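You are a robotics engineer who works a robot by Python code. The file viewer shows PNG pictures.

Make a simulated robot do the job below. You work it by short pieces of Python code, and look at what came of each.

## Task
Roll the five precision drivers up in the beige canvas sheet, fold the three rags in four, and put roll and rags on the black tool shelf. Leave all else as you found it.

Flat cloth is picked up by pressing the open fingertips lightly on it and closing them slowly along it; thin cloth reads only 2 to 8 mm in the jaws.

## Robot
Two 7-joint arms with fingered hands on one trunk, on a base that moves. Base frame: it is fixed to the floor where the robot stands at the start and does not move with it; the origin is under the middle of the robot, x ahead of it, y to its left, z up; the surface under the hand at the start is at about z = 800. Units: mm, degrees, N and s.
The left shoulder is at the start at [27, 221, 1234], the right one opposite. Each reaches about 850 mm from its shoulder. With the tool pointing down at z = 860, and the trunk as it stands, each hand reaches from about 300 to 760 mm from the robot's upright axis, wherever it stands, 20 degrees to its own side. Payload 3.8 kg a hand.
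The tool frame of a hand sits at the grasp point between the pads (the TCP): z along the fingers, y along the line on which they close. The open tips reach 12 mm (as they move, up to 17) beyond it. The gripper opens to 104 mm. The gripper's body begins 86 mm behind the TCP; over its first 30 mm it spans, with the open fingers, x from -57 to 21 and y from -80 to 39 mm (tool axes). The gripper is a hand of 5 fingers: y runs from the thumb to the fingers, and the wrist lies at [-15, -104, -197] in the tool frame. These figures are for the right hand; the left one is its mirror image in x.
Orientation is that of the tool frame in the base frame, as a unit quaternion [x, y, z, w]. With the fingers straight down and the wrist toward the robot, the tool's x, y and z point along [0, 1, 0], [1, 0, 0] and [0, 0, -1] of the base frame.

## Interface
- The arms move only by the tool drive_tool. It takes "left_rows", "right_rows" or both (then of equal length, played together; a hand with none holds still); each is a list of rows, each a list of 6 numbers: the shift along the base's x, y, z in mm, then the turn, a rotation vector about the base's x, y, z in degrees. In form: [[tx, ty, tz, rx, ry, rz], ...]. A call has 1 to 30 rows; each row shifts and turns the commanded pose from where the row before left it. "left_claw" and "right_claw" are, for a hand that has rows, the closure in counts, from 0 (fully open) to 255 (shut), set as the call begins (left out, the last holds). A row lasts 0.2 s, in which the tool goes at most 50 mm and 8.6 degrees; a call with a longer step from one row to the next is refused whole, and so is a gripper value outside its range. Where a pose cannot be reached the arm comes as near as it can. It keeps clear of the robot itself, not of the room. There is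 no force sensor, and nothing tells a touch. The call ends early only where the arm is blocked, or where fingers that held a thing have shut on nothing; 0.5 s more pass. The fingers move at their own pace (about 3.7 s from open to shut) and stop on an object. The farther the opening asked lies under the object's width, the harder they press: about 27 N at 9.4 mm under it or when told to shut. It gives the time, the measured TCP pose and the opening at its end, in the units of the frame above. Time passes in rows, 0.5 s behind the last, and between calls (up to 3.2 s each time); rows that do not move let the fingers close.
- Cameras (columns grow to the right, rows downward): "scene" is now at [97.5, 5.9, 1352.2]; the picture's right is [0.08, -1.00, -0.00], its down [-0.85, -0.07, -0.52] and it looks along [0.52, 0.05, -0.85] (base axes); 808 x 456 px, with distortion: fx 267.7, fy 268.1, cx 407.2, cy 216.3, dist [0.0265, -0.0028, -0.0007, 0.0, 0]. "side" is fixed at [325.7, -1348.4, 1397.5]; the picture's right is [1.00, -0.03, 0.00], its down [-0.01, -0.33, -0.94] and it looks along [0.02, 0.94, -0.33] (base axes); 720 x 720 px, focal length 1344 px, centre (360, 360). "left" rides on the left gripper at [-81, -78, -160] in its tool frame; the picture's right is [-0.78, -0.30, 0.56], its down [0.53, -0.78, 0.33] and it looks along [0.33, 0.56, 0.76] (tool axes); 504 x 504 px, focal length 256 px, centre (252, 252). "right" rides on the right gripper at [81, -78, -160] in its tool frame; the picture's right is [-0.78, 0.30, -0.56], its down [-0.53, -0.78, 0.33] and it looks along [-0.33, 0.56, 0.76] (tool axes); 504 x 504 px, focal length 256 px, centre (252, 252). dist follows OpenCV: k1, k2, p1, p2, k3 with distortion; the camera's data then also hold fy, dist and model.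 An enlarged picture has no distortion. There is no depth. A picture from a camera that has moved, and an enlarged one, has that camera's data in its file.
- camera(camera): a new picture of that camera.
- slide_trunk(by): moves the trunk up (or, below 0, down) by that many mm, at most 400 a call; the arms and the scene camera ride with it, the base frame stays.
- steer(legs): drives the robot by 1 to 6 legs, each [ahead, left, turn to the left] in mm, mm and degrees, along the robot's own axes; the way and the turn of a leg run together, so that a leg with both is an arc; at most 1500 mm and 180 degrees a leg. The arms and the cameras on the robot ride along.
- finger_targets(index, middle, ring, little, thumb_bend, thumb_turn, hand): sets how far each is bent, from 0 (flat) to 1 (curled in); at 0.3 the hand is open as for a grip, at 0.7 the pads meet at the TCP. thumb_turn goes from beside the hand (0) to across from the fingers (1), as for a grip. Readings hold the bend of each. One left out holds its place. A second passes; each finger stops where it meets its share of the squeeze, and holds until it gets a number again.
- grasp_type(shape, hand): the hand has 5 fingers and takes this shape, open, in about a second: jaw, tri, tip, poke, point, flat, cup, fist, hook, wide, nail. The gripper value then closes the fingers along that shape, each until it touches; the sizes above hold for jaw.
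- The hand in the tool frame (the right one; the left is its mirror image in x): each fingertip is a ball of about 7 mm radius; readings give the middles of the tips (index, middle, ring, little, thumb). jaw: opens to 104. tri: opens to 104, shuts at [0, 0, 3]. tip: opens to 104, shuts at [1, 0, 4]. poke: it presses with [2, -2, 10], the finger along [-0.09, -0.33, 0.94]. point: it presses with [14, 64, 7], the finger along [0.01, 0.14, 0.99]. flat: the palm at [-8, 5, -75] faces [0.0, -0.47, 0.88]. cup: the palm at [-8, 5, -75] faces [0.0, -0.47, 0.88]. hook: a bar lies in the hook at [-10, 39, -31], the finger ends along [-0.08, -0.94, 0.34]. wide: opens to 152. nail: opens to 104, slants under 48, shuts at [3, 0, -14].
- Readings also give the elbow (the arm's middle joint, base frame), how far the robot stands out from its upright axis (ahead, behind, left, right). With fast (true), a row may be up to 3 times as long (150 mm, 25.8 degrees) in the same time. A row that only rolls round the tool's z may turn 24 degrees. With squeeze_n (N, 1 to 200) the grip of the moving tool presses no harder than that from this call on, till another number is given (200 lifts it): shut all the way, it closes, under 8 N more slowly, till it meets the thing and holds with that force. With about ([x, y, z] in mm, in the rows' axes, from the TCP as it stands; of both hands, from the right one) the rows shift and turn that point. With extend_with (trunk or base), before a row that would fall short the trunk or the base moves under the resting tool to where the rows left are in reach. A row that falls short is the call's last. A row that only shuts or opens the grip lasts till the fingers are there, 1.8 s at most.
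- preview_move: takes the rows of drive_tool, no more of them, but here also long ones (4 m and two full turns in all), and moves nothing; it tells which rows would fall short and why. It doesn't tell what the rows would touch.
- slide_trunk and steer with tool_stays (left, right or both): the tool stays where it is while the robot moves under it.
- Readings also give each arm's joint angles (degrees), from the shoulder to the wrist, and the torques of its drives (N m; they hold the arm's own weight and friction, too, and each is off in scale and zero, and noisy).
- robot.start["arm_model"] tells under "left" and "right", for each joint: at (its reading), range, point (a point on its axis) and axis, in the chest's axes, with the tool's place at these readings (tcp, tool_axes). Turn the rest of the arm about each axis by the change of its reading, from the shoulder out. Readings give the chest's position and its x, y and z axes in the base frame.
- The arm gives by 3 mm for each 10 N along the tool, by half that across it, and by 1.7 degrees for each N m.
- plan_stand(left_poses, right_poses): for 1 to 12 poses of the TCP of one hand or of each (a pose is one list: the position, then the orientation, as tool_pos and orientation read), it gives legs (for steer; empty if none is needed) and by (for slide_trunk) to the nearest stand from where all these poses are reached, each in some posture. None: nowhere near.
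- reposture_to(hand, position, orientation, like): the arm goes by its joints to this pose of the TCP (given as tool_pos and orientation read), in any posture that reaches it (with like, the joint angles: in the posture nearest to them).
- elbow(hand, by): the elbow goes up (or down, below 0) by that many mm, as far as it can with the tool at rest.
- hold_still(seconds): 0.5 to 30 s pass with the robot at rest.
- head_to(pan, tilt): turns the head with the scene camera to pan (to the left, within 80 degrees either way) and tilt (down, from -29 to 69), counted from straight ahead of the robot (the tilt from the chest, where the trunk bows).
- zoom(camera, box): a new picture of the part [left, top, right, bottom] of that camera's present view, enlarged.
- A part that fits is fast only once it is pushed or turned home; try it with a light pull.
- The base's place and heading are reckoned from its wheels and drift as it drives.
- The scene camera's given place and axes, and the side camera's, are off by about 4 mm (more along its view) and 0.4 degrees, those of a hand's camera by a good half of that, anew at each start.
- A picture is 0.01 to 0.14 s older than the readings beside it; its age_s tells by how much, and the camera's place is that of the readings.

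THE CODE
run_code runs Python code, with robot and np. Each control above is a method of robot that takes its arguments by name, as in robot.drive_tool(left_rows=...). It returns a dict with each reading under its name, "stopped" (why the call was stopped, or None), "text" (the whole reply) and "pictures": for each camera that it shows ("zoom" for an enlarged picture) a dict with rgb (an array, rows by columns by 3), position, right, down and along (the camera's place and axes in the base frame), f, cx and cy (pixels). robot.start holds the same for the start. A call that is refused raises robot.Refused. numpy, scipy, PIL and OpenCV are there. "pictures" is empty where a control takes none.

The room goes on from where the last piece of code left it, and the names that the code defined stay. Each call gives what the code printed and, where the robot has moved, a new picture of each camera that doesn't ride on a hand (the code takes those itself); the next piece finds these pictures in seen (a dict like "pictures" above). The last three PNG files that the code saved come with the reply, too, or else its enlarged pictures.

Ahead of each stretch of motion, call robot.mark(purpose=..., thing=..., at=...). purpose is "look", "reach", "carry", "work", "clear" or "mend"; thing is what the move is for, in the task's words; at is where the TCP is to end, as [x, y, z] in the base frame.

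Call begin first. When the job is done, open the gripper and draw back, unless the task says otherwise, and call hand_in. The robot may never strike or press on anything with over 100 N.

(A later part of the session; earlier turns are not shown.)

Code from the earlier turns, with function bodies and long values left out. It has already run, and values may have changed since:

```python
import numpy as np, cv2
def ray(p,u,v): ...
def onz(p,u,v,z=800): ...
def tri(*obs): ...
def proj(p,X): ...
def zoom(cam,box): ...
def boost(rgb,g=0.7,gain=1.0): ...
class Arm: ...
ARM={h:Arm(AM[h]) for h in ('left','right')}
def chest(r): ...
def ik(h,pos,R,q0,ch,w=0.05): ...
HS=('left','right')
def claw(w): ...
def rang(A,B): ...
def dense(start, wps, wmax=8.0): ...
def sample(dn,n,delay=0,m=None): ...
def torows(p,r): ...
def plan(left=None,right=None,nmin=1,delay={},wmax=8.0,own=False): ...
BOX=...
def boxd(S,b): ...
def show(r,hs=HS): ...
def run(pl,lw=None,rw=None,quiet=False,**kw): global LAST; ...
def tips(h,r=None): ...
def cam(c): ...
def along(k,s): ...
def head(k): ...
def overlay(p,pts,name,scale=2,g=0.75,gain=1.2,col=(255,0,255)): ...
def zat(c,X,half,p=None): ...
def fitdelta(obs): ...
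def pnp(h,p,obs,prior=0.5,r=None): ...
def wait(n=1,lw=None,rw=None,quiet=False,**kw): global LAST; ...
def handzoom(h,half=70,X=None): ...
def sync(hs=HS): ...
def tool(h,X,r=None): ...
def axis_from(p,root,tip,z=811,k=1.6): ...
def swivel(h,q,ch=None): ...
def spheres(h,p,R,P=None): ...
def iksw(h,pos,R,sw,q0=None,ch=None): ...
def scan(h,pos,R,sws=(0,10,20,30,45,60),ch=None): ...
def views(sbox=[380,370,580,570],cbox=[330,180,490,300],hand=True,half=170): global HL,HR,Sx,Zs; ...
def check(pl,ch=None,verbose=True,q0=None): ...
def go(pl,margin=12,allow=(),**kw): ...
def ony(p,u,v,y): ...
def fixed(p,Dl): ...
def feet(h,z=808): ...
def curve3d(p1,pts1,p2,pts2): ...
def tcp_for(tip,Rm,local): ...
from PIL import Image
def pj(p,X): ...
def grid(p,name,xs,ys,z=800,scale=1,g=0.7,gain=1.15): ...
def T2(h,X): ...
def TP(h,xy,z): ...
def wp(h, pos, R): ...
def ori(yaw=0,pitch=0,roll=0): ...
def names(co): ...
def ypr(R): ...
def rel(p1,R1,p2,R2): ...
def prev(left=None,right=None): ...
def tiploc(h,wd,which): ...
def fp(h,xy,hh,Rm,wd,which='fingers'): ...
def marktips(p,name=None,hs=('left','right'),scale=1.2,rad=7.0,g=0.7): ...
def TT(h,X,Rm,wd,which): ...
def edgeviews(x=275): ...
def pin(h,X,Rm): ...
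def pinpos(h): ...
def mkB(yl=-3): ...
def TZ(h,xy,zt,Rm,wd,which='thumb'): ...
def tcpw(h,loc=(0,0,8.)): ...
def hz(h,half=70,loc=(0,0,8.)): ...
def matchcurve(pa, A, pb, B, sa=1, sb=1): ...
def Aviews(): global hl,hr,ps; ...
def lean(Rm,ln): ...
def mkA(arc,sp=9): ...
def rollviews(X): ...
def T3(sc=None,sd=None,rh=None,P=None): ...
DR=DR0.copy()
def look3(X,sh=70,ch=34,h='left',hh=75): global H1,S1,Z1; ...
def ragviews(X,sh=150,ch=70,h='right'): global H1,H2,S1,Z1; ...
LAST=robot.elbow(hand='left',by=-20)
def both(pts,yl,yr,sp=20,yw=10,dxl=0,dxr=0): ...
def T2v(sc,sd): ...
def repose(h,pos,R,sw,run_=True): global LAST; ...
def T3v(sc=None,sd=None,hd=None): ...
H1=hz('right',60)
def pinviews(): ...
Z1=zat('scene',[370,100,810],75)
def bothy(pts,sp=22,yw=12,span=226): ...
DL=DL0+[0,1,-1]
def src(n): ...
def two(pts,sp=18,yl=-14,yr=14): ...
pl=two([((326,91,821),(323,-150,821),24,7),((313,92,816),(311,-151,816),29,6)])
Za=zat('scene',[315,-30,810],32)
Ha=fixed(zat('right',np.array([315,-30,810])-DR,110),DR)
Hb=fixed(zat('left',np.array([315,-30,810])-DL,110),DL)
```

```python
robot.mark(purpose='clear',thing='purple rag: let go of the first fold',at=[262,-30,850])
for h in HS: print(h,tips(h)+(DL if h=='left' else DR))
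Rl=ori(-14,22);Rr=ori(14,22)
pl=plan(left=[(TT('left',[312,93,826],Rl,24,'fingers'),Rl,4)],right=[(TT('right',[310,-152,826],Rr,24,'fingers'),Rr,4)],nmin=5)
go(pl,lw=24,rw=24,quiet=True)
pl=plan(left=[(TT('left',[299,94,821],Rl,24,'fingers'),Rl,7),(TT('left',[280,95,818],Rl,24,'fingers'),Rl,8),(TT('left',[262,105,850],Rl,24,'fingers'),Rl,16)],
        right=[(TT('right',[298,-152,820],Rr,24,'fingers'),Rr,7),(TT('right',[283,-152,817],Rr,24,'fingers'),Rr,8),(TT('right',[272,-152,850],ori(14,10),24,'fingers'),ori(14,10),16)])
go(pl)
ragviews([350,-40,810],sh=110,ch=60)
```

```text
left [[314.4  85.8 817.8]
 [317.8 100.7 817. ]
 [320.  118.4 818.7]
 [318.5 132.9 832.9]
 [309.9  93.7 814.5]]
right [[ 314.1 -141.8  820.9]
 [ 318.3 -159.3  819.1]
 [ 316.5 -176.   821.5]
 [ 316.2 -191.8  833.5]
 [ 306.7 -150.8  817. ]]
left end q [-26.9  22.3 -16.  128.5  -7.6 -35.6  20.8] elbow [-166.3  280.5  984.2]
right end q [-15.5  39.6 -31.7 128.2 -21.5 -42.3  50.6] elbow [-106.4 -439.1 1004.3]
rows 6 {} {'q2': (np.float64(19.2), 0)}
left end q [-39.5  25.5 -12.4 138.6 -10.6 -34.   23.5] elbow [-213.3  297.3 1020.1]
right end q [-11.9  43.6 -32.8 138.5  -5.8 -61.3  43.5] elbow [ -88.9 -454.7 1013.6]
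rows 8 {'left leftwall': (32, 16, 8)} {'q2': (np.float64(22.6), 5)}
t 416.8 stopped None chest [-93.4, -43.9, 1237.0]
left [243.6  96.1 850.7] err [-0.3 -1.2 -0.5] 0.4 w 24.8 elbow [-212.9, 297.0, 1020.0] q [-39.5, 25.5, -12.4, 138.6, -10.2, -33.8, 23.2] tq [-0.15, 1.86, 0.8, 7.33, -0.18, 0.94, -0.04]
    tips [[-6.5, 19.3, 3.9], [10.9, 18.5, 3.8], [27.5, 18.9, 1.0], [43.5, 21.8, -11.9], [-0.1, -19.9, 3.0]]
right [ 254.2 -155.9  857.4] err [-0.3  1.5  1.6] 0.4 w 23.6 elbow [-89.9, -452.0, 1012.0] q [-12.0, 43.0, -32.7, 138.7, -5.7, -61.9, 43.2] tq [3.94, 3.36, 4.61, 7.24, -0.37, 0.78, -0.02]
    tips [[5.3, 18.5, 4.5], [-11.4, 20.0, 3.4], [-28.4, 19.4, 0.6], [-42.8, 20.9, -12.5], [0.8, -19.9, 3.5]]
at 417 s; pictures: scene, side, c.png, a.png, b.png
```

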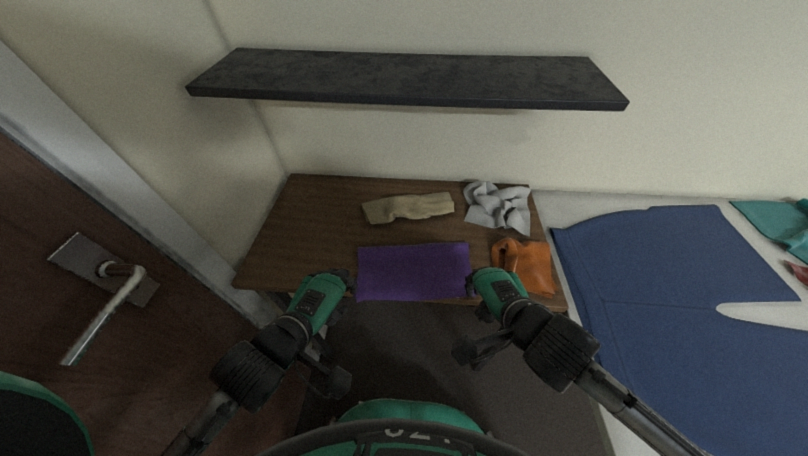

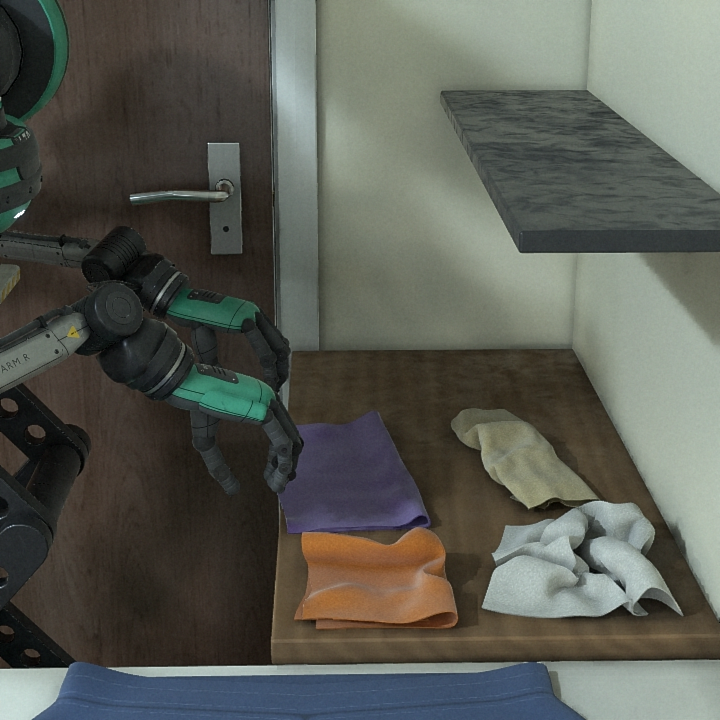

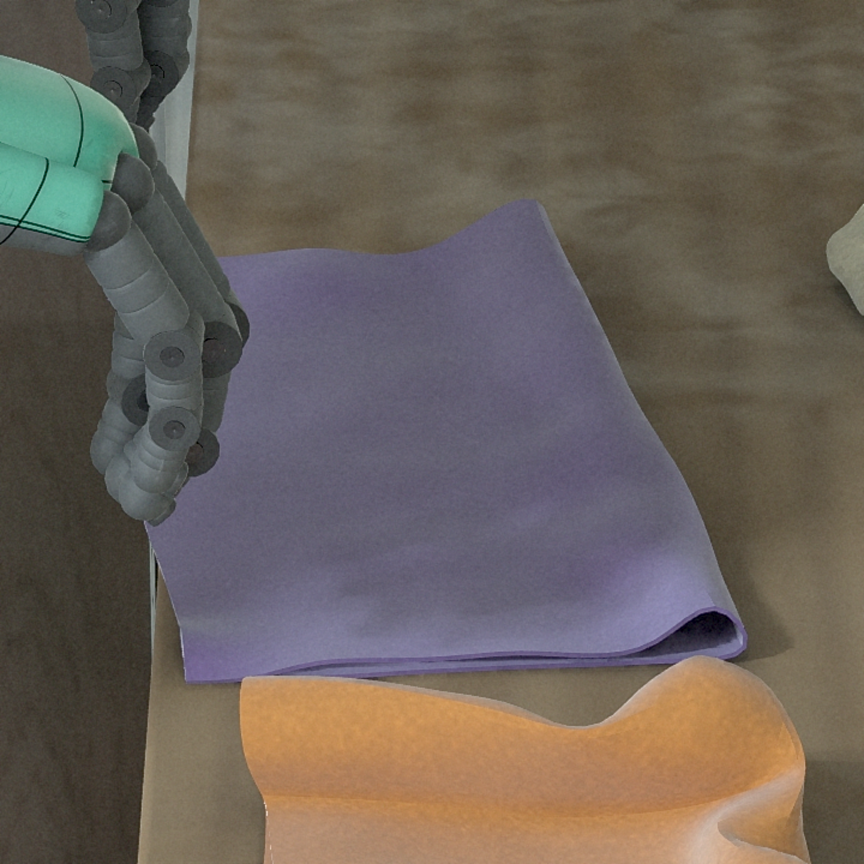

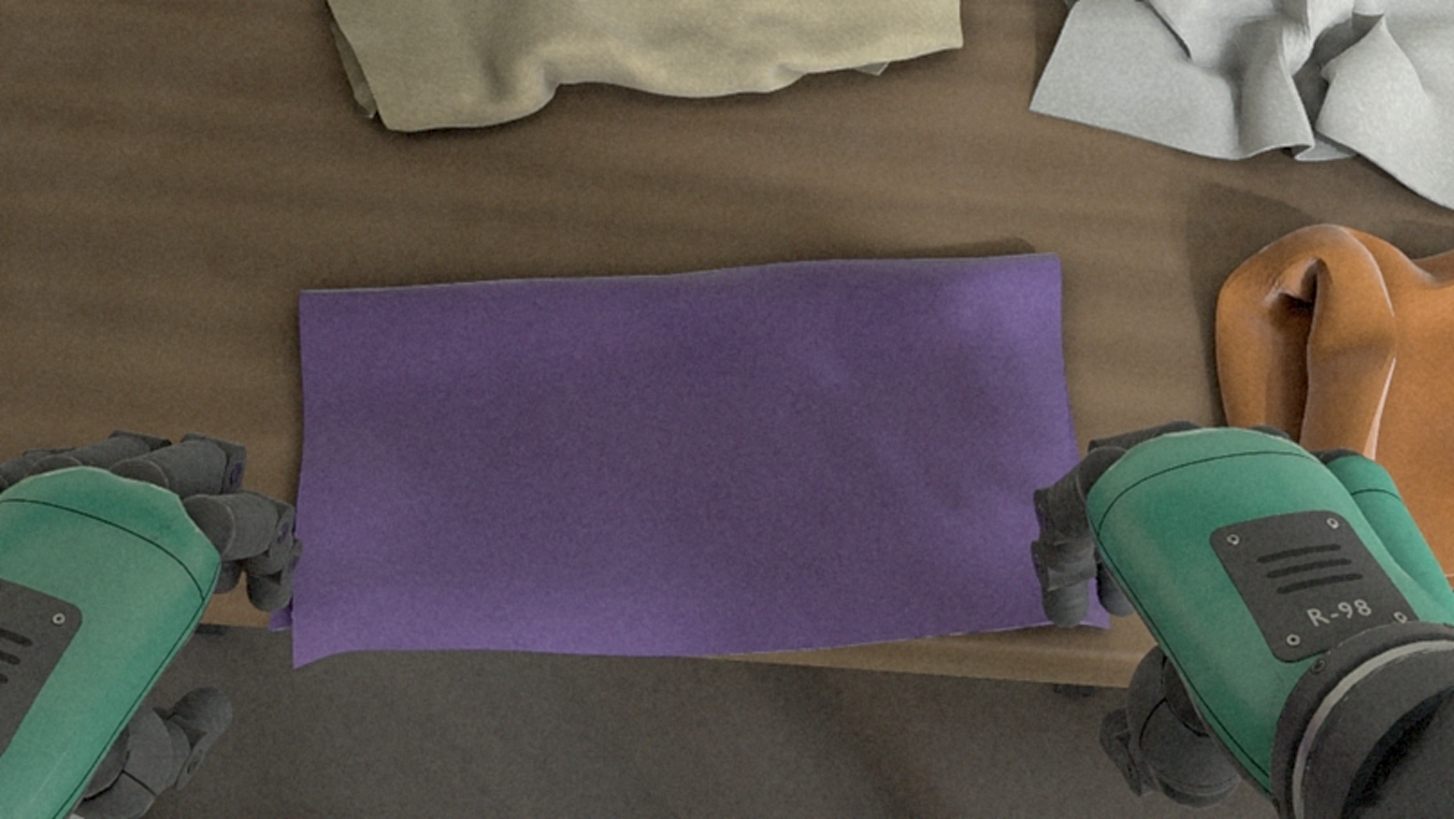

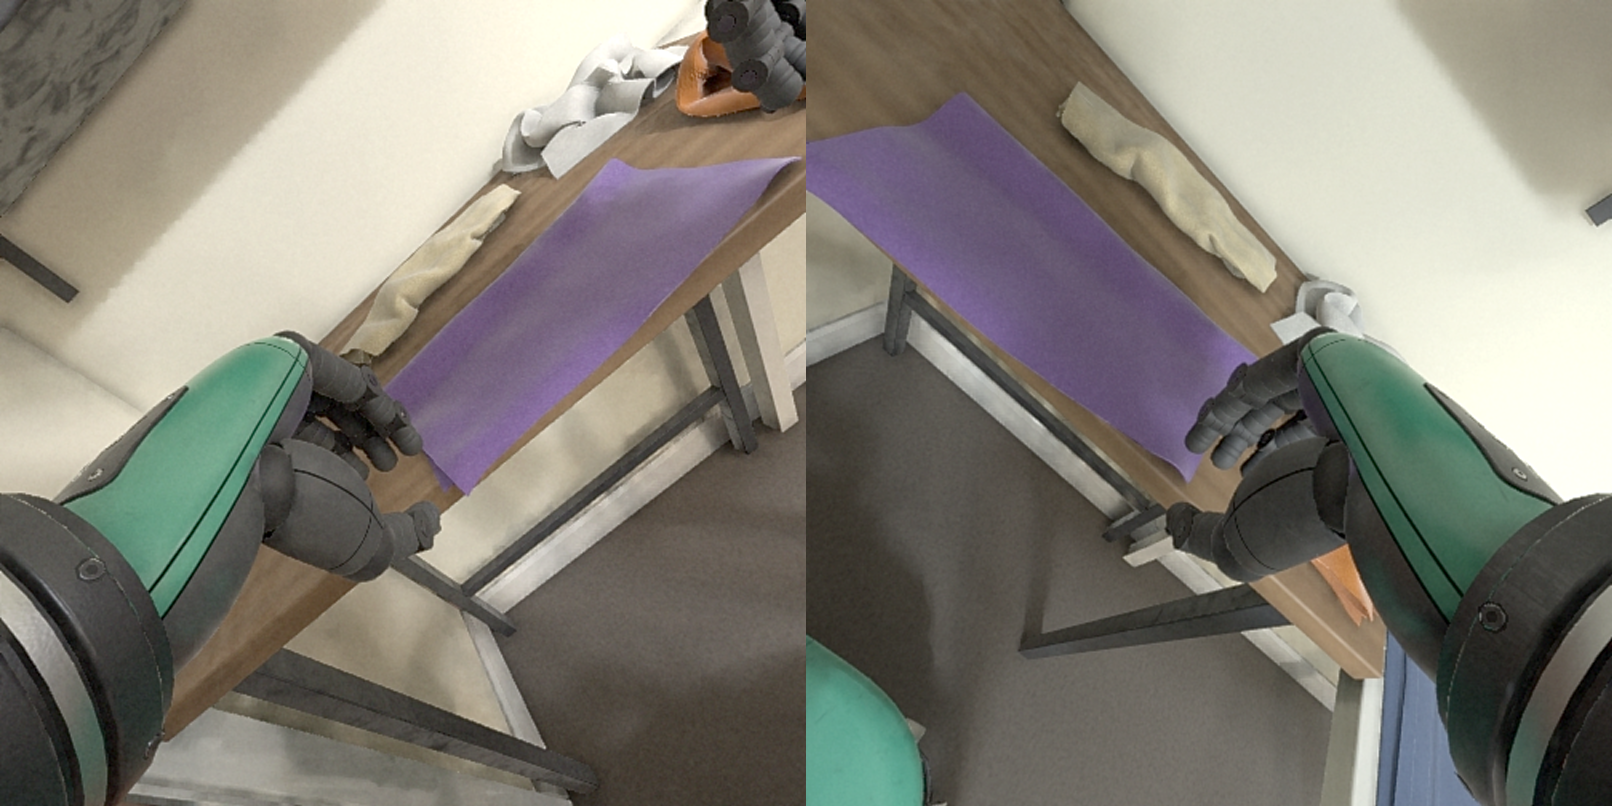

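```python
FL=T2v((300,291),(528,199));FR=T2v((1058,254),(722,608));NRt=T2v((1110,630),(186,681))
NLt=tri((Z1,294/1.8,668/1.8),(H1,469/1.6,495/1.6));NLb=tri((Z1,270/1.8,628/1.8),(H1,444/1.6,491/1.6))
print(FL,FR,NRt,NLt,NLb)
print('far mid',onz(Z1,680/1.8,272/1.8,812),'near mid',onz(Z1,700/1.8,656/1.8,800))
import inspect
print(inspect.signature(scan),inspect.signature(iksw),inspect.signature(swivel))
for yaw in (-82,):
  for sw in (0,10,20,30,40):
    print(sw,iksw('left',T2('left',[342,-24,807.5]),ori(yaw,0.8),sw))
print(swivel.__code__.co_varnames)
```

```text
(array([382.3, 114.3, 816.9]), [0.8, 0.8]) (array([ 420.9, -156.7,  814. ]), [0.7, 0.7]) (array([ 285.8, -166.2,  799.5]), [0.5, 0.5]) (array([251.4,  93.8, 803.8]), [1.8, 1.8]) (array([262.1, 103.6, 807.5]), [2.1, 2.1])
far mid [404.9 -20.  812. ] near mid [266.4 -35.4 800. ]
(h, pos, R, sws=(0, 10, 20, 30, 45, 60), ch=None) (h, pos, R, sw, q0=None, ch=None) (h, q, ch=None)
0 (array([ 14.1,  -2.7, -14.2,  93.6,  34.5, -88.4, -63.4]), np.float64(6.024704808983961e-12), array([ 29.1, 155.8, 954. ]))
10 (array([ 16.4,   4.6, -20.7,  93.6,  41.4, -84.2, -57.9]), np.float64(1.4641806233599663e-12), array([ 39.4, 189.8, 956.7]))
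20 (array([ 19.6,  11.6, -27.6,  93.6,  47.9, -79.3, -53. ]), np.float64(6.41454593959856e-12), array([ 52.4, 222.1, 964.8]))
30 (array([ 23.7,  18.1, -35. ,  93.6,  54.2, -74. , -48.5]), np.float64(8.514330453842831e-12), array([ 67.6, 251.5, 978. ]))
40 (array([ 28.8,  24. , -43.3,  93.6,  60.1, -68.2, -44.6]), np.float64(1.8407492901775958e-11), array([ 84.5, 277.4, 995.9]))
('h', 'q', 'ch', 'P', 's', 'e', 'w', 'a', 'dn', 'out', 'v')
at 417 s; pictures: none, as the robot has not moved
```

```python
Zw=zat('scene',[530,-240,810],36);marktips(Zw,'a.png',hs=(),scale=1.8,g=1.0)
Sw=zat('side',[555,-250,815],110);marktips(Sw,'c.png',hs=(),scale=1.4,g=1.0)
```

```text
at 417 s; pictures: a.png, c.png
```

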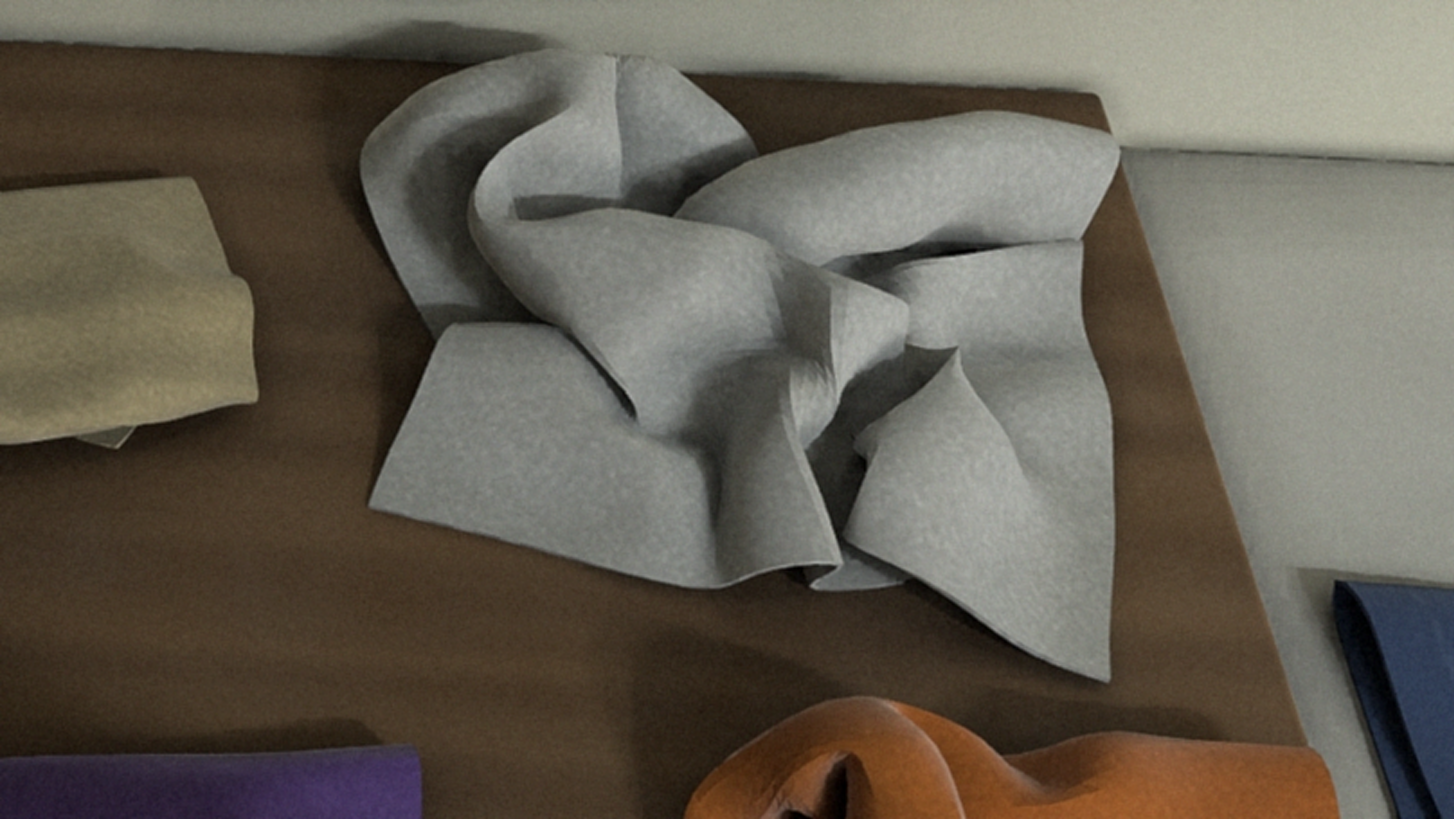

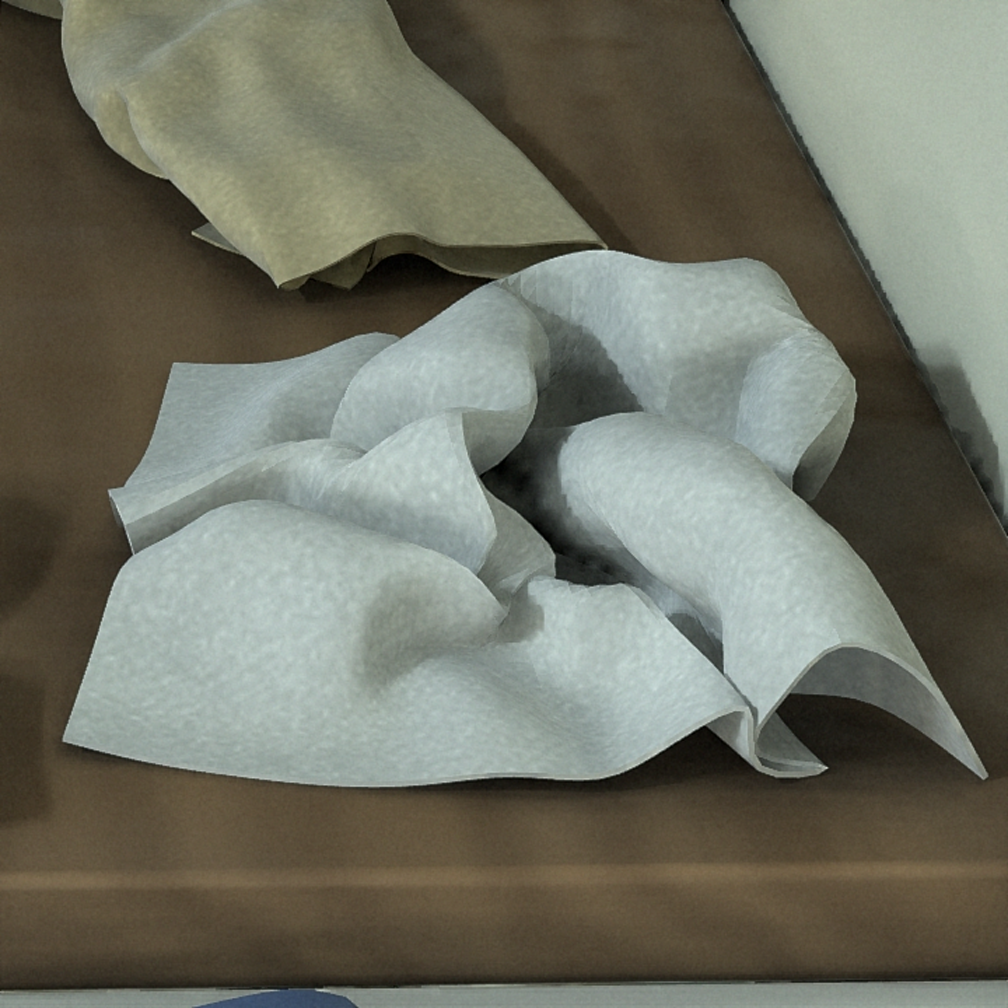

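```python
robot.mark(purpose='reach',thing='purple rag: middle of the strip',at=[338,-27,808])
Rg=ori(-83,0.8)
pg=T2('left',[338,-27,0]);pg[2]=812.8
pl=plan(left=[(np.array([275,65,875.]),ori(-35,12),30),(np.array([325,-15,868.]),ori(-72,3),30),(pg+[0,0,30],Rg,20),(pg+[0,0,14],Rg,10)])
r=check(pl)
```

```text
left end q [ 30.4  25.2 -44.6  95.8  61.4 -69.1 -42.9] elbow [  89.6  282.4 1001.1]
rows 13 {'left leftwall': (-42, 16, 4), 'left lever': (-47, 16, 8), 'hands': (54, (3, 3), 11)} {'q2': (np.float64(25.2), 13)}
at 417 s; pictures: none, as the robot has not moved
```

```python
for sw in (8,15,22):
    repose('left',pg+[0,0,50],Rg,sw,run_=False)
```

```text
repose q [ 18.    2.8 -19.3  99.9  40.7 -92.1 -54.4] elbow [ 47.4 181.4 959.2] {'leftwall': (32, 16, np.float64(0.0)), 'table': (8, 0, np.float64(0.5)), 'hands': (51, np.float64(1.0))} path [[243.  96. 851.]
 [275.  96. 808.]
 [302.  65. 793.]
 [325.  15. 812.]
 [339. -37. 863.]]
repose q [ 20.1   8.  -23.7  99.9  45.5 -88.6 -50.7] elbow [ 56.1 206.  964.1] {'leftwall': (32, 16, np.float64(0.0)), 'table': (12, 0, np.float64(0.5)), 'hands': (51, np.float64(1.0))} path [[243.  96. 851.]
 [274.  86. 809.]
 [302.  53. 796.]
 [324.   7. 815.]
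 [339. -37. 863.]]
repose q [ 22.6  13.1 -28.3  99.9  50.1 -84.9 -47.3] elbow [ 65.9 229.4 971.8] {'leftwall': (32, 16, np.float64(0.0)), 'table': (16, 13, np.float64(0.45)), 'lever': (47, 16, np.float64(0.95)), 'hands': (51, np.float64(1.0))} path [[243.  96. 851.]
 [274.  77. 812.]
 [301.  40. 800.]
 [324.  -2. 818.]
 [339. -37. 863.]]
at 417 s; pictures: none, as the robot has not moved
```

```python
def simrep(h,q0,pos,R,sw):
    q1,e,E=iksw(h,np.array(pos,float),R,sw);c,C=chest(LAST);res={};path=[]
    for t in np.linspace(0,1,21):
        tp,Rq,P=ARM[h].fk(q0+(q1-q0)*t,True);tp=C@tp+c;S_=spheres(h,tp,C@Rq,P@C.T+c);path.append(tp)
        for k,b in BOX.items():
            d,j=boxd(S_,b)
            if d<res.get(k,(60,))[0]: res[k]=(round(d),j,round(float(t),2))
    print('  rep',res,'zmin',np.array(path)[:,2].min().round(),'elbow',E)
for P1,R1 in (([290,60,895],ori(-14,10)),([300,40,890],ori(-20,8)),([310,40,885],ori(-10,5))):
    pl=plan(left=[(np.array(P1,float),R1,30)]);r=check(pl)
    simrep('left',r['_q']['left'],pg+[0,0,50],Rg,12)
```

```text
left end q [-13.3  19.4 -21.  138.3  -1.2 -69.7  16.9] elbow [-106.9  264.3  959.7]
rows 4 {'left leftwall': (33, 16, 1)} {'q2': (np.float64(19.4), 4)}
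  rep {} zmin 847.0 elbow [ 52.2 195.6 961.6]
left end q [ -7.   20.3 -23.6 134.2   4.6 -71.5  13.8] elbow [-76.8 267.3 956.5]
rows 4 {'left leftwall': (30, 16, 1), 'hands': (59, (14, 14), 4)} {'q2': (np.float64(20.3), 4)}
  rep {} zmin 851.0 elbow [ 52.2 195.6 961.6]
left end q [ -6.1  10.7 -24.2 131.1  -6.3 -77.7  17. ] elbow [-74.5 219.3 945.2]
rows 5 {'left leftwall': (37, 16, 1), 'hands': (51, (14, 14), 4)} {'q2': (np.float64(10.7), 5)}
  rep {} zmin 851.0 elbow [ 52.2 195.6 961.6]
at 417 s; pictures: none, as the robot has not moved
```

```python
pl=plan(left=[(np.array([295,55,895.]),ori(-16,9),26)])
go(pl,lw=72,quiet=True)
repose('left',pg+[0,0,42],Rg,12)
look3([338,-27,810],sh=100,ch=50,h='left',hh=130)
```

```text
left end q [-10.4  20.1 -21.7 136.9   1.5 -71.1  16. ] elbow [-92.9 267.5 958.4]
rows 5 {'left leftwall': (31, 16, 1)} {'q2': (np.float64(20.1), 5)}
repose q [ 18.6   5.9 -21.9  99.1  43.3 -89.1 -53. ] elbow [ 50.  195.7 960.7] {'leftwall': (59, 16, np.float64(0.0)), 'table': (58, 0, np.float64(0.7)), 'hands': (51, np.float64(1.0))} path [[295.  54. 895.]
 [307.  40. 865.]
 [318.  20. 849.]
 [329.  -6. 846.]
 [339. -37. 855.]]
t 420.5 stopped None chest [-93.3, -43.9, 1236.4]
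left [339.7 -36.9 855.4] err [0.2 0.1 0.6] 0.5 w 71.2 elbow [64.1, 227.0, 969.8] q [22.2, 12.6, -28.0, 98.9, 49.9, -84.6, -48.6] tq [9.86, -1.45, 2.59, 6.75, 0.62, 0.42, 0.01]
    tips [[-5.8, 42.9, 3.7], [11.6, 42.3, 4.0], [28.1, 42.7, 0.9], [41.5, 41.9, -11.3], [-0.5, -43.8, 3.1]]
at 420 s; pictures: scene, side, c.png, a.png, b.png
```

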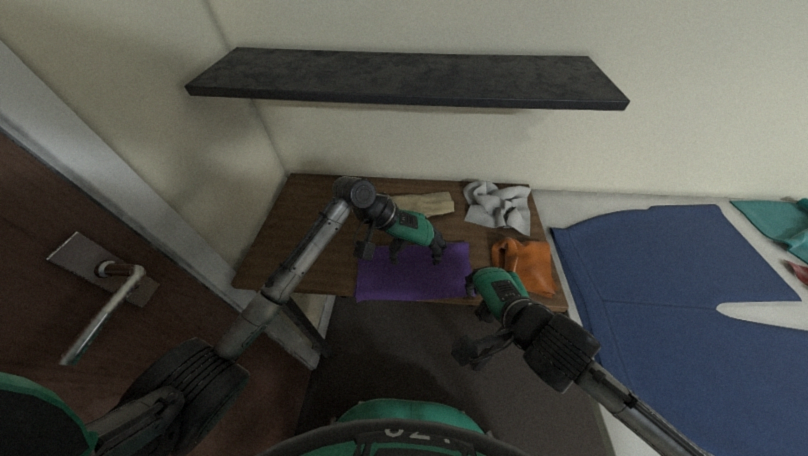

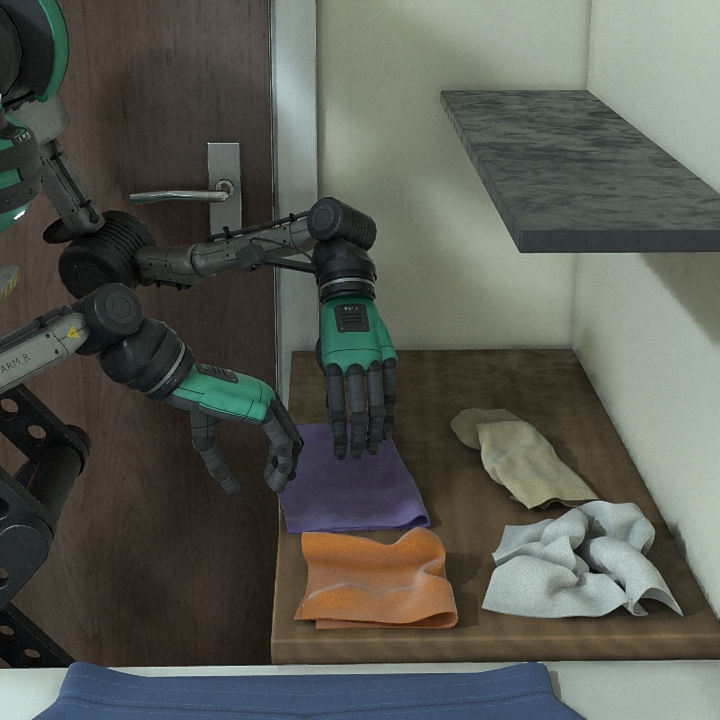

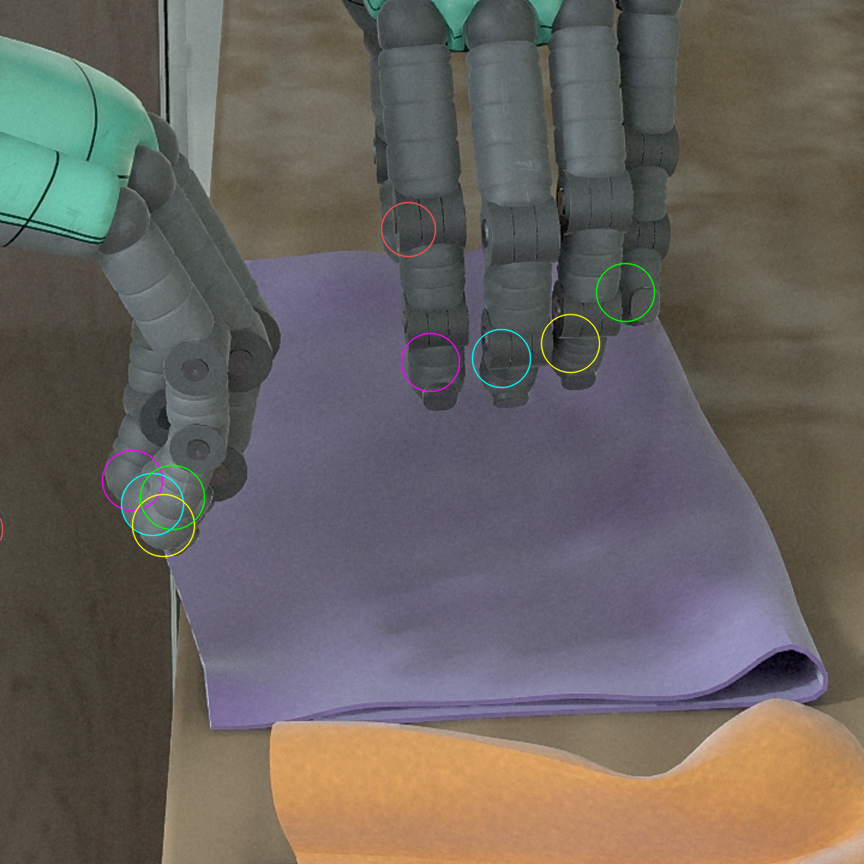

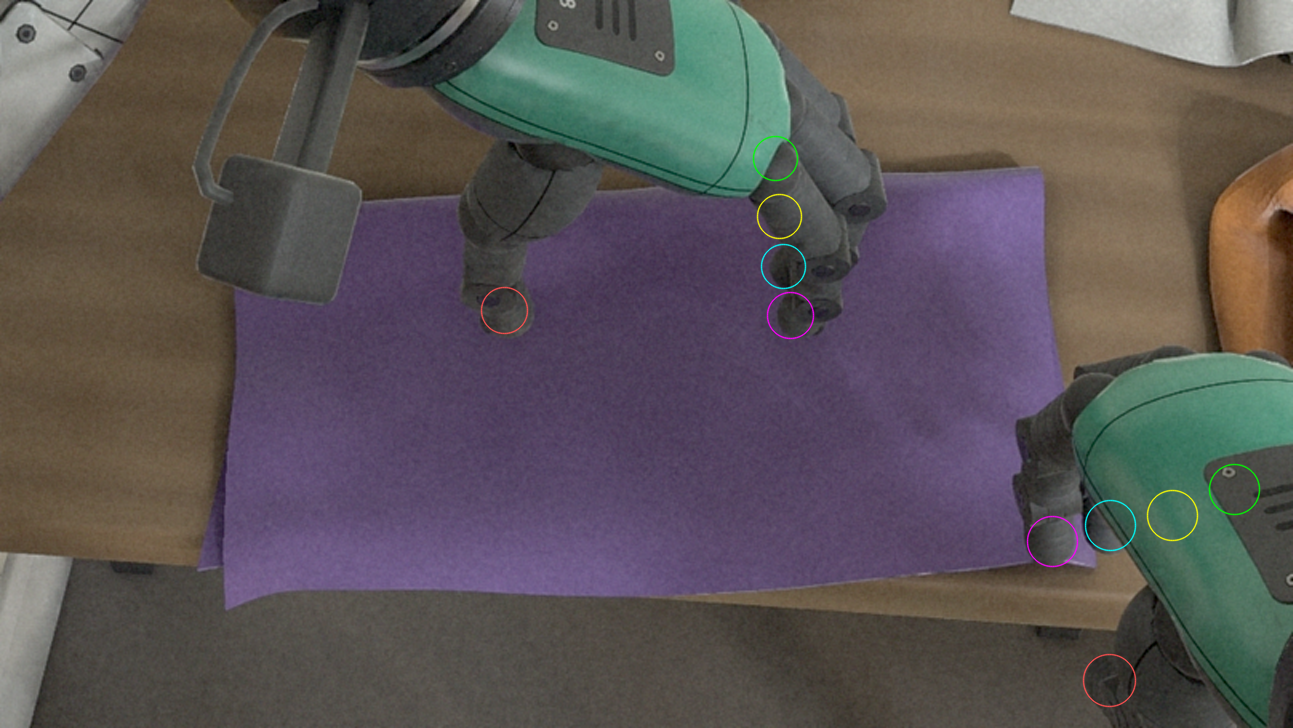

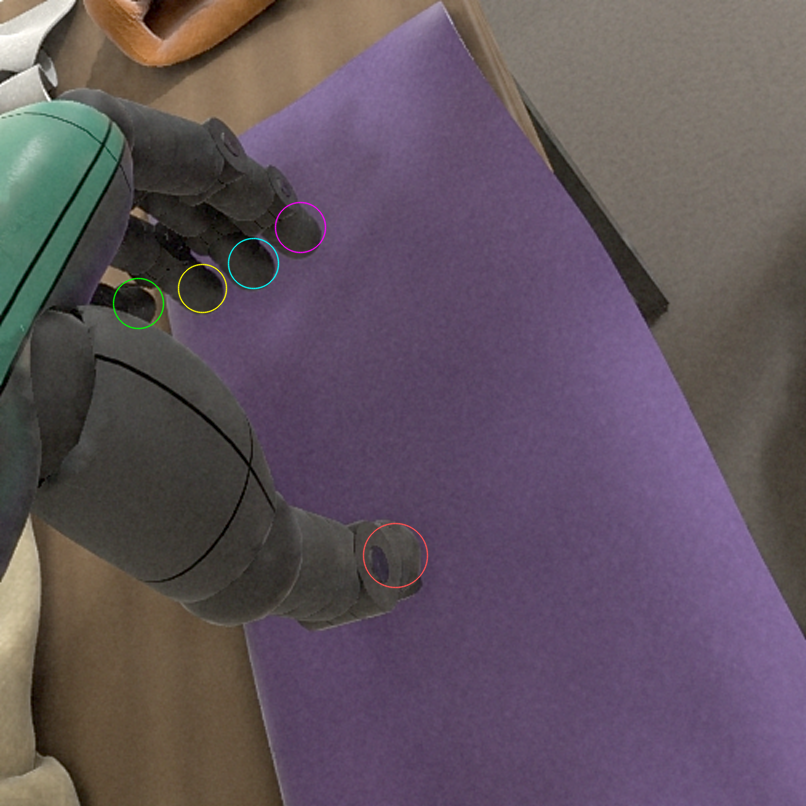

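```python
robot.mark(purpose='work',thing='purple rag: pinch the middle of the strip',at=[338,-27,807])
pg2=pg+[-2,0,0]
pl=plan(left=[(pg2+[0,0,10],Rg,12),(pg2,Rg,4)])
go(pl,allow=('left table',))
wait(13,lw=0,squeeze_n=20)
look3([338,-27,810],sh=100,ch=50,h='left',hh=130)
```

```text
left end q [ 19.6  12.5 -28.9  94.5  48.8 -79.1 -52.5] elbow [ 52.1 226.3 964.7]
rows 7 {'hands': (52, (3, 3), 0)} {'q2': (np.float64(12.5), 6)}
t 422.4 stopped None chest [-93.8, -44.1, 1236.3]
left [337.9 -37.6 816.5] err [ 0.4 -0.6  3.7] 0.3 w 71.8 elbow [53.9, 227.0, 966.0] q [20.1, 12.6, -29.0, 94.7, 49.3, -79.5, -52.3] tq [7.37, 0.29, 1.12, 3.74, -0.2, 0.08, -0.14]
    tips [[-5.8, 42.9, 3.7], [11.6, 42.3, 4.0], [28.1, 42.7, 0.9], [41.5, 41.9, -11.3], [-0.2, -45.8, 3.0]]
t 428.4 stopped None chest [-93.7, -43.9, 1236.3]
left [338.  -37.  816.8] err [0.5 0.  4. ] 0.3 w 0.0 elbow [54.1, 227.2, 965.0] q [20.0, 12.7, -29.0, 95.0, 49.1, -79.5, -52.2] tq [6.75, 0.19, 0.84, 3.46, 0.1, -0.02, -0.07]
    tips [[-7.4, 0.4, 2.3], [11.3, -0.7, 5.0], [28.1, 0.3, 0.9], [43.0, 2.3, -12.1], [-1.2, -16.0, 3.8]]
at 428 s; pictures: scene, side, c.png, a.png, b.png
```

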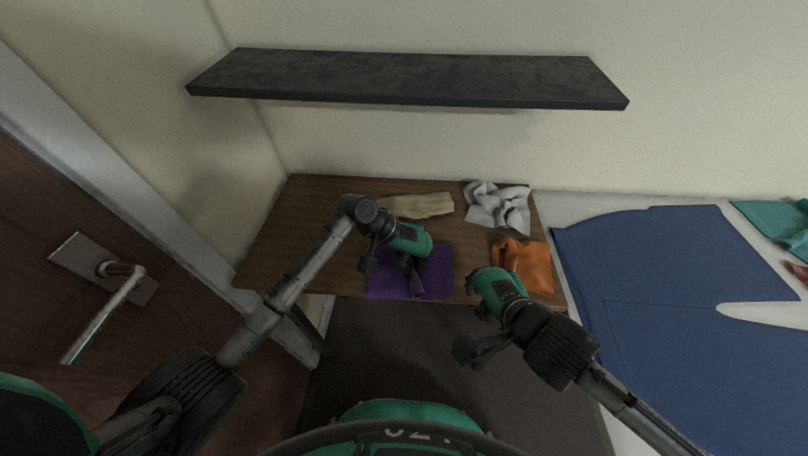

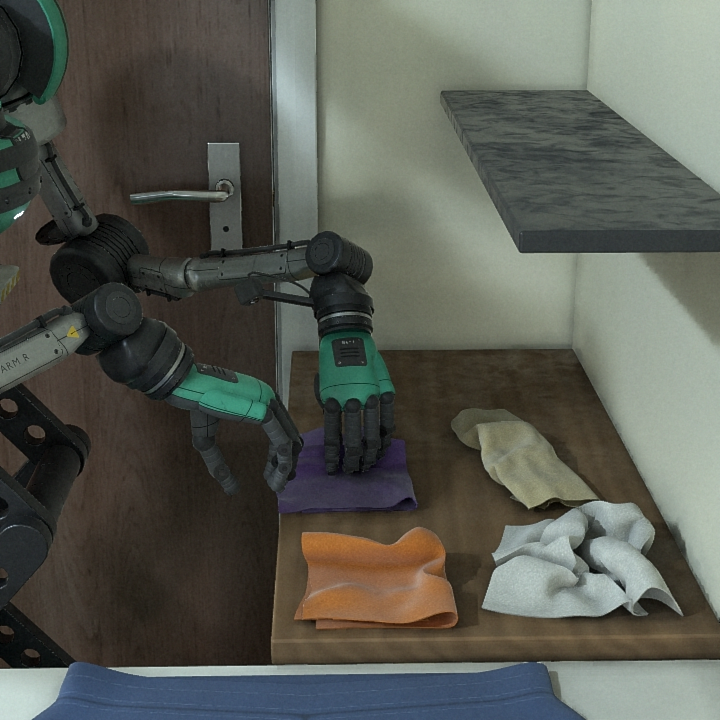

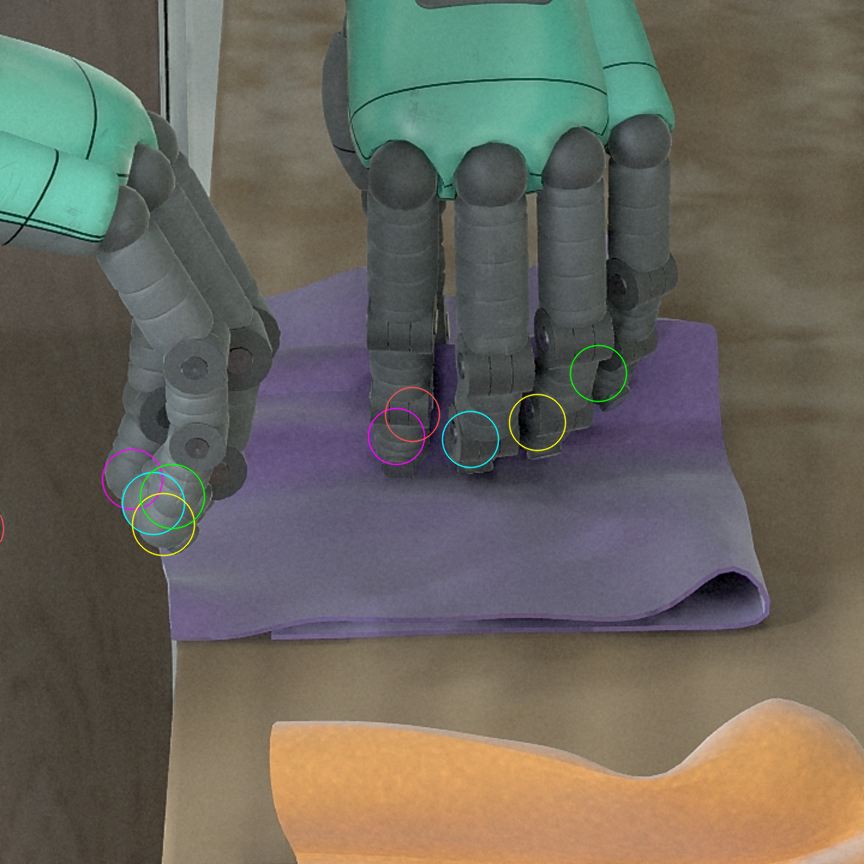

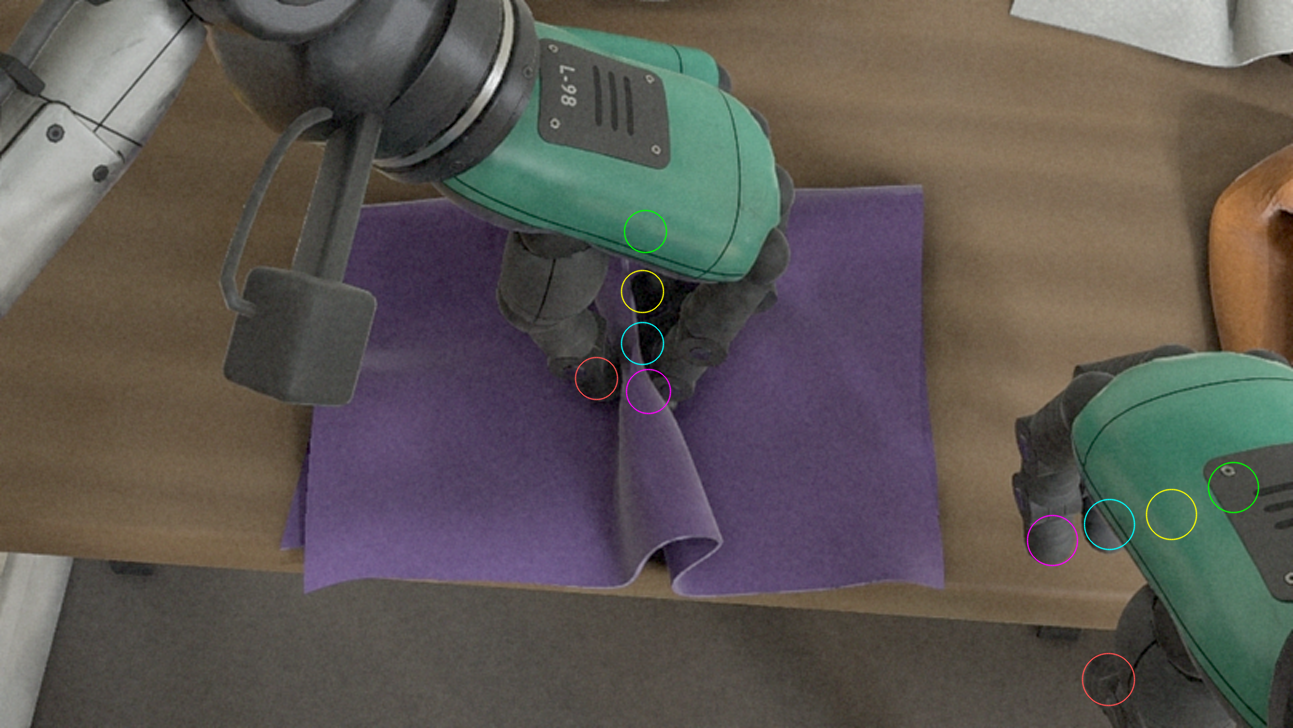

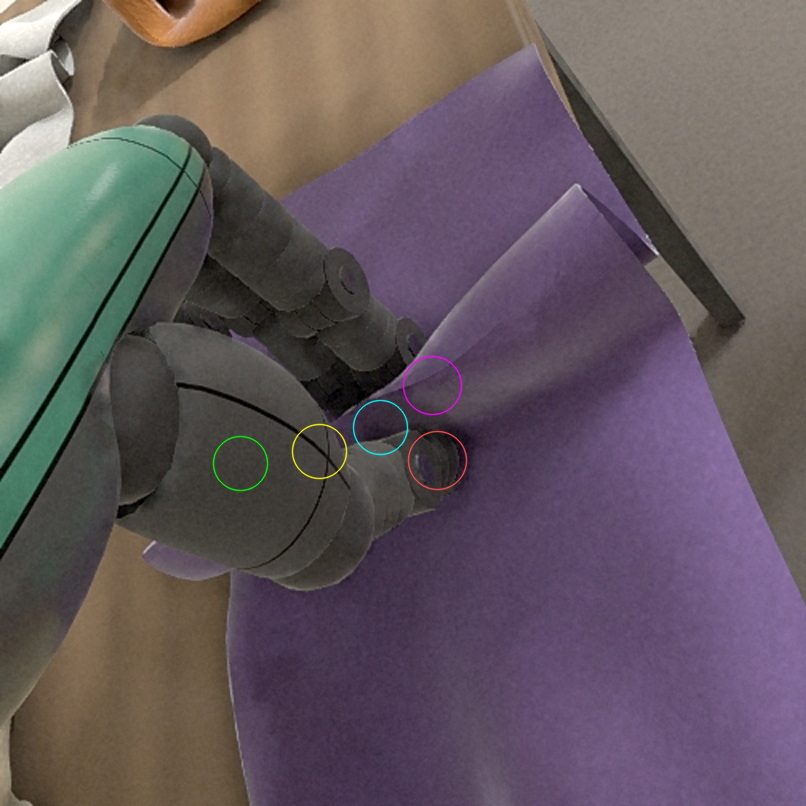

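```python
def LP(pts): return plan(left=[(pin('left',X,ori(y,p)),ori(y,p),s) for X,y,p,s in pts])
for ye,pe,Y in ((-8,-20,205),(-8,-12,205),(10,-20,205),(-25,-20,205)):
    print('---',ye,pe,Y)
    pl=LP([((338,-27,830),-83,0,8),((338,-27,925),-83,-6,18),((285,90,935),(ye-83)/2,-10,26),((228,Y,915),ye,pe,24),((220,Y,878),ye,pe,16),((236,Y,862),ye,pe,14),((300,Y,856),ye,pe,18),((360,Y,842),ye,pe-2,18),((402,Y,823),ye,pe-4,14)])
    r=check(pl)
for X,y,p in (((220,205,878),-8,-20),((402,205,823),-8,-24),((338,-27,925),-83,-6)):
    for sw in (0,10,20): print(X,sw,iksw('left',pin('left',X,ori(y,p)),ori(y,p),sw))
```

```text
--- -8 -20 205
left end q [ 24.5  16.9 -10.   89.4  19.7 -94.4   1.8] elbow [ 74.8 256.9 982.5]
rows 36 {'hands': (49, (3, 3), 5), 'left lever': (15, 16, 33), 'left leftwall': (36, 16, 20)} {'q2': (np.float64(10.7), 9)}
--- -8 -12 205
left end q [ 17.8  15.8  -6.2  96.9  17.7 -88.2   0.4] elbow [ 45.2 253.6 968.6]
rows 36 {'hands': (49, (3, 3), 5), 'left lever': (22, 16, 14), 'left leftwall': (38, 16, 19), 'left limit': (4, 23), 'left ikerr': (np.float64(2.9), np.float64(1.0), 21)} {'q2': (np.float64(10.7), 9)}
--- 10 -20 205
left end q [ 23.1  13.8  -7.3  90.8  12.3 -96.2  16.9] elbow [ 70.3 242.7 976.3]
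rows 37 {'hands': (49, (3, 3), 5), 'left lever': (30, 16, 14), 'left limit': (6, 22)} {'q2': (np.float64(10.7), 9)}
--- -25 -20 205
left end q [ 26.   19.4 -12.6  87.9  26.5 -93.4 -12.8] elbow [ 80.  267.8 989.1]
rows 35 {'hands': (49, (3, 3), 5), 'left lever': (0, 16, 32), 'left leftwall': (21, 16, 20)} {'q2': (np.float64(10.6), 9)}
(220, 205, 878) 0 (array([  -8.8,   -1.8,    8.3,  137.5,    5. , -108.8,  -14.1]), np.float64(6.709055306338187e-11), array([-86.4, 172.3, 942.5]))
(220, 205, 878) 10 (array([  -9.9,    7.8,    5.8,  137.5,   12.6, -107.5,   -4.9]), np.float64(6.692106053000383e-11), array([-91.5, 219.9, 946.3]))
(220, 205, 878) 20 (array([ -10.8,   17.5,    3.5,  137.5,   19.8, -105. ,    3.9]), np.float64(3.192749633724462e-10), array([-92.8, 266.6, 957.4]))
(402, 205, 823) 0 (array([ 23.7,   1.6,   4.2,  89.4,   2.8, -97.1, -11.8]), np.float64(5.342230056008025e-13), array([ 75.4, 187.1, 970.7]))
(402, 205, 823) 10 (array([ 23.6,   9. ,  -2.5,  89.4,  11. , -96.3,  -5.1]), np.float64(2.2525787203035006e-13), array([ 73.9, 221.2, 973.5]))
(402, 205, 823) 20 (array([ 24.4,  16.3,  -9.4,  89.4,  19.1, -94.5,   1.3]), np.float64(2.2987208891035203e-13), array([ 74.6, 254.3, 981.7]))
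(338, -27, 925) 0 (array([  24.1,   -6.6,  -16.9,  104. ,   29.5, -108.7,  -50.9]), np.float64(2.3080819676265916e-13), array([ 75. , 134.8, 973.7]))
(338, -27, 925) 10 (array([  26.9,    1.2,  -22.4,  104. ,   38. , -104.6,  -44.4]), np.float64(1.422241762170264e-13), array([ 87.9, 171.6, 977.1]))
(338, -27, 925) 20 (array([ 30.4,   8.7, -28.4, 104. ,  45.9, -99.6, -38.8]), np.float64(1.7727646470527114e-13), array([101.9, 206.9, 987. ]))
at 428 s; pictures: none, as the robot has not moved
```

```python
robot.mark(purpose='work',thing='purple rag: second fold, lift by the middle',at=[330,-5,930])
pl=LP([((337,-26,830),-83,0,8),((336,-24,880),-83,-3,14),((332,-15,932),-80,-7,16)])
go(pl,allow=('left table',))
look3([335,-15,870],sh=110,ch=55,h='left',hh=170)
```

```text
left end q [ 30.5  11.7 -29.1 107.4  46.9 -99.9 -34.1] elbow [101.1 222.1 988.8]
rows 12 {'hands': (49, (3, 3), 6)} {'q2': (np.float64(11.7), 12)}
t 431.1 stopped None chest [-93.4, -44.1, 1236.7]
left [333.3 -26.7 940.5] err [-0.5 -0.2 -0.3] 0.3 w 0.0 elbow [105.9, 233.9, 994.9] q [32.0, 14.4, -31.5, 107.5, 49.4, -97.9, -32.1] tq [11.96, -1.17, 3.39, 5.17, 0.43, 0.4, -0.02]
    tips [[-7.4, 0.4, 2.3], [10.9, -0.1, 4.1], [28.1, 0.3, 0.9], [43.0, 2.3, -12.1], [-1.1, -14.7, 2.7]]
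at 433 s; pictures: scene, side, c.png, a.png, b.png
```

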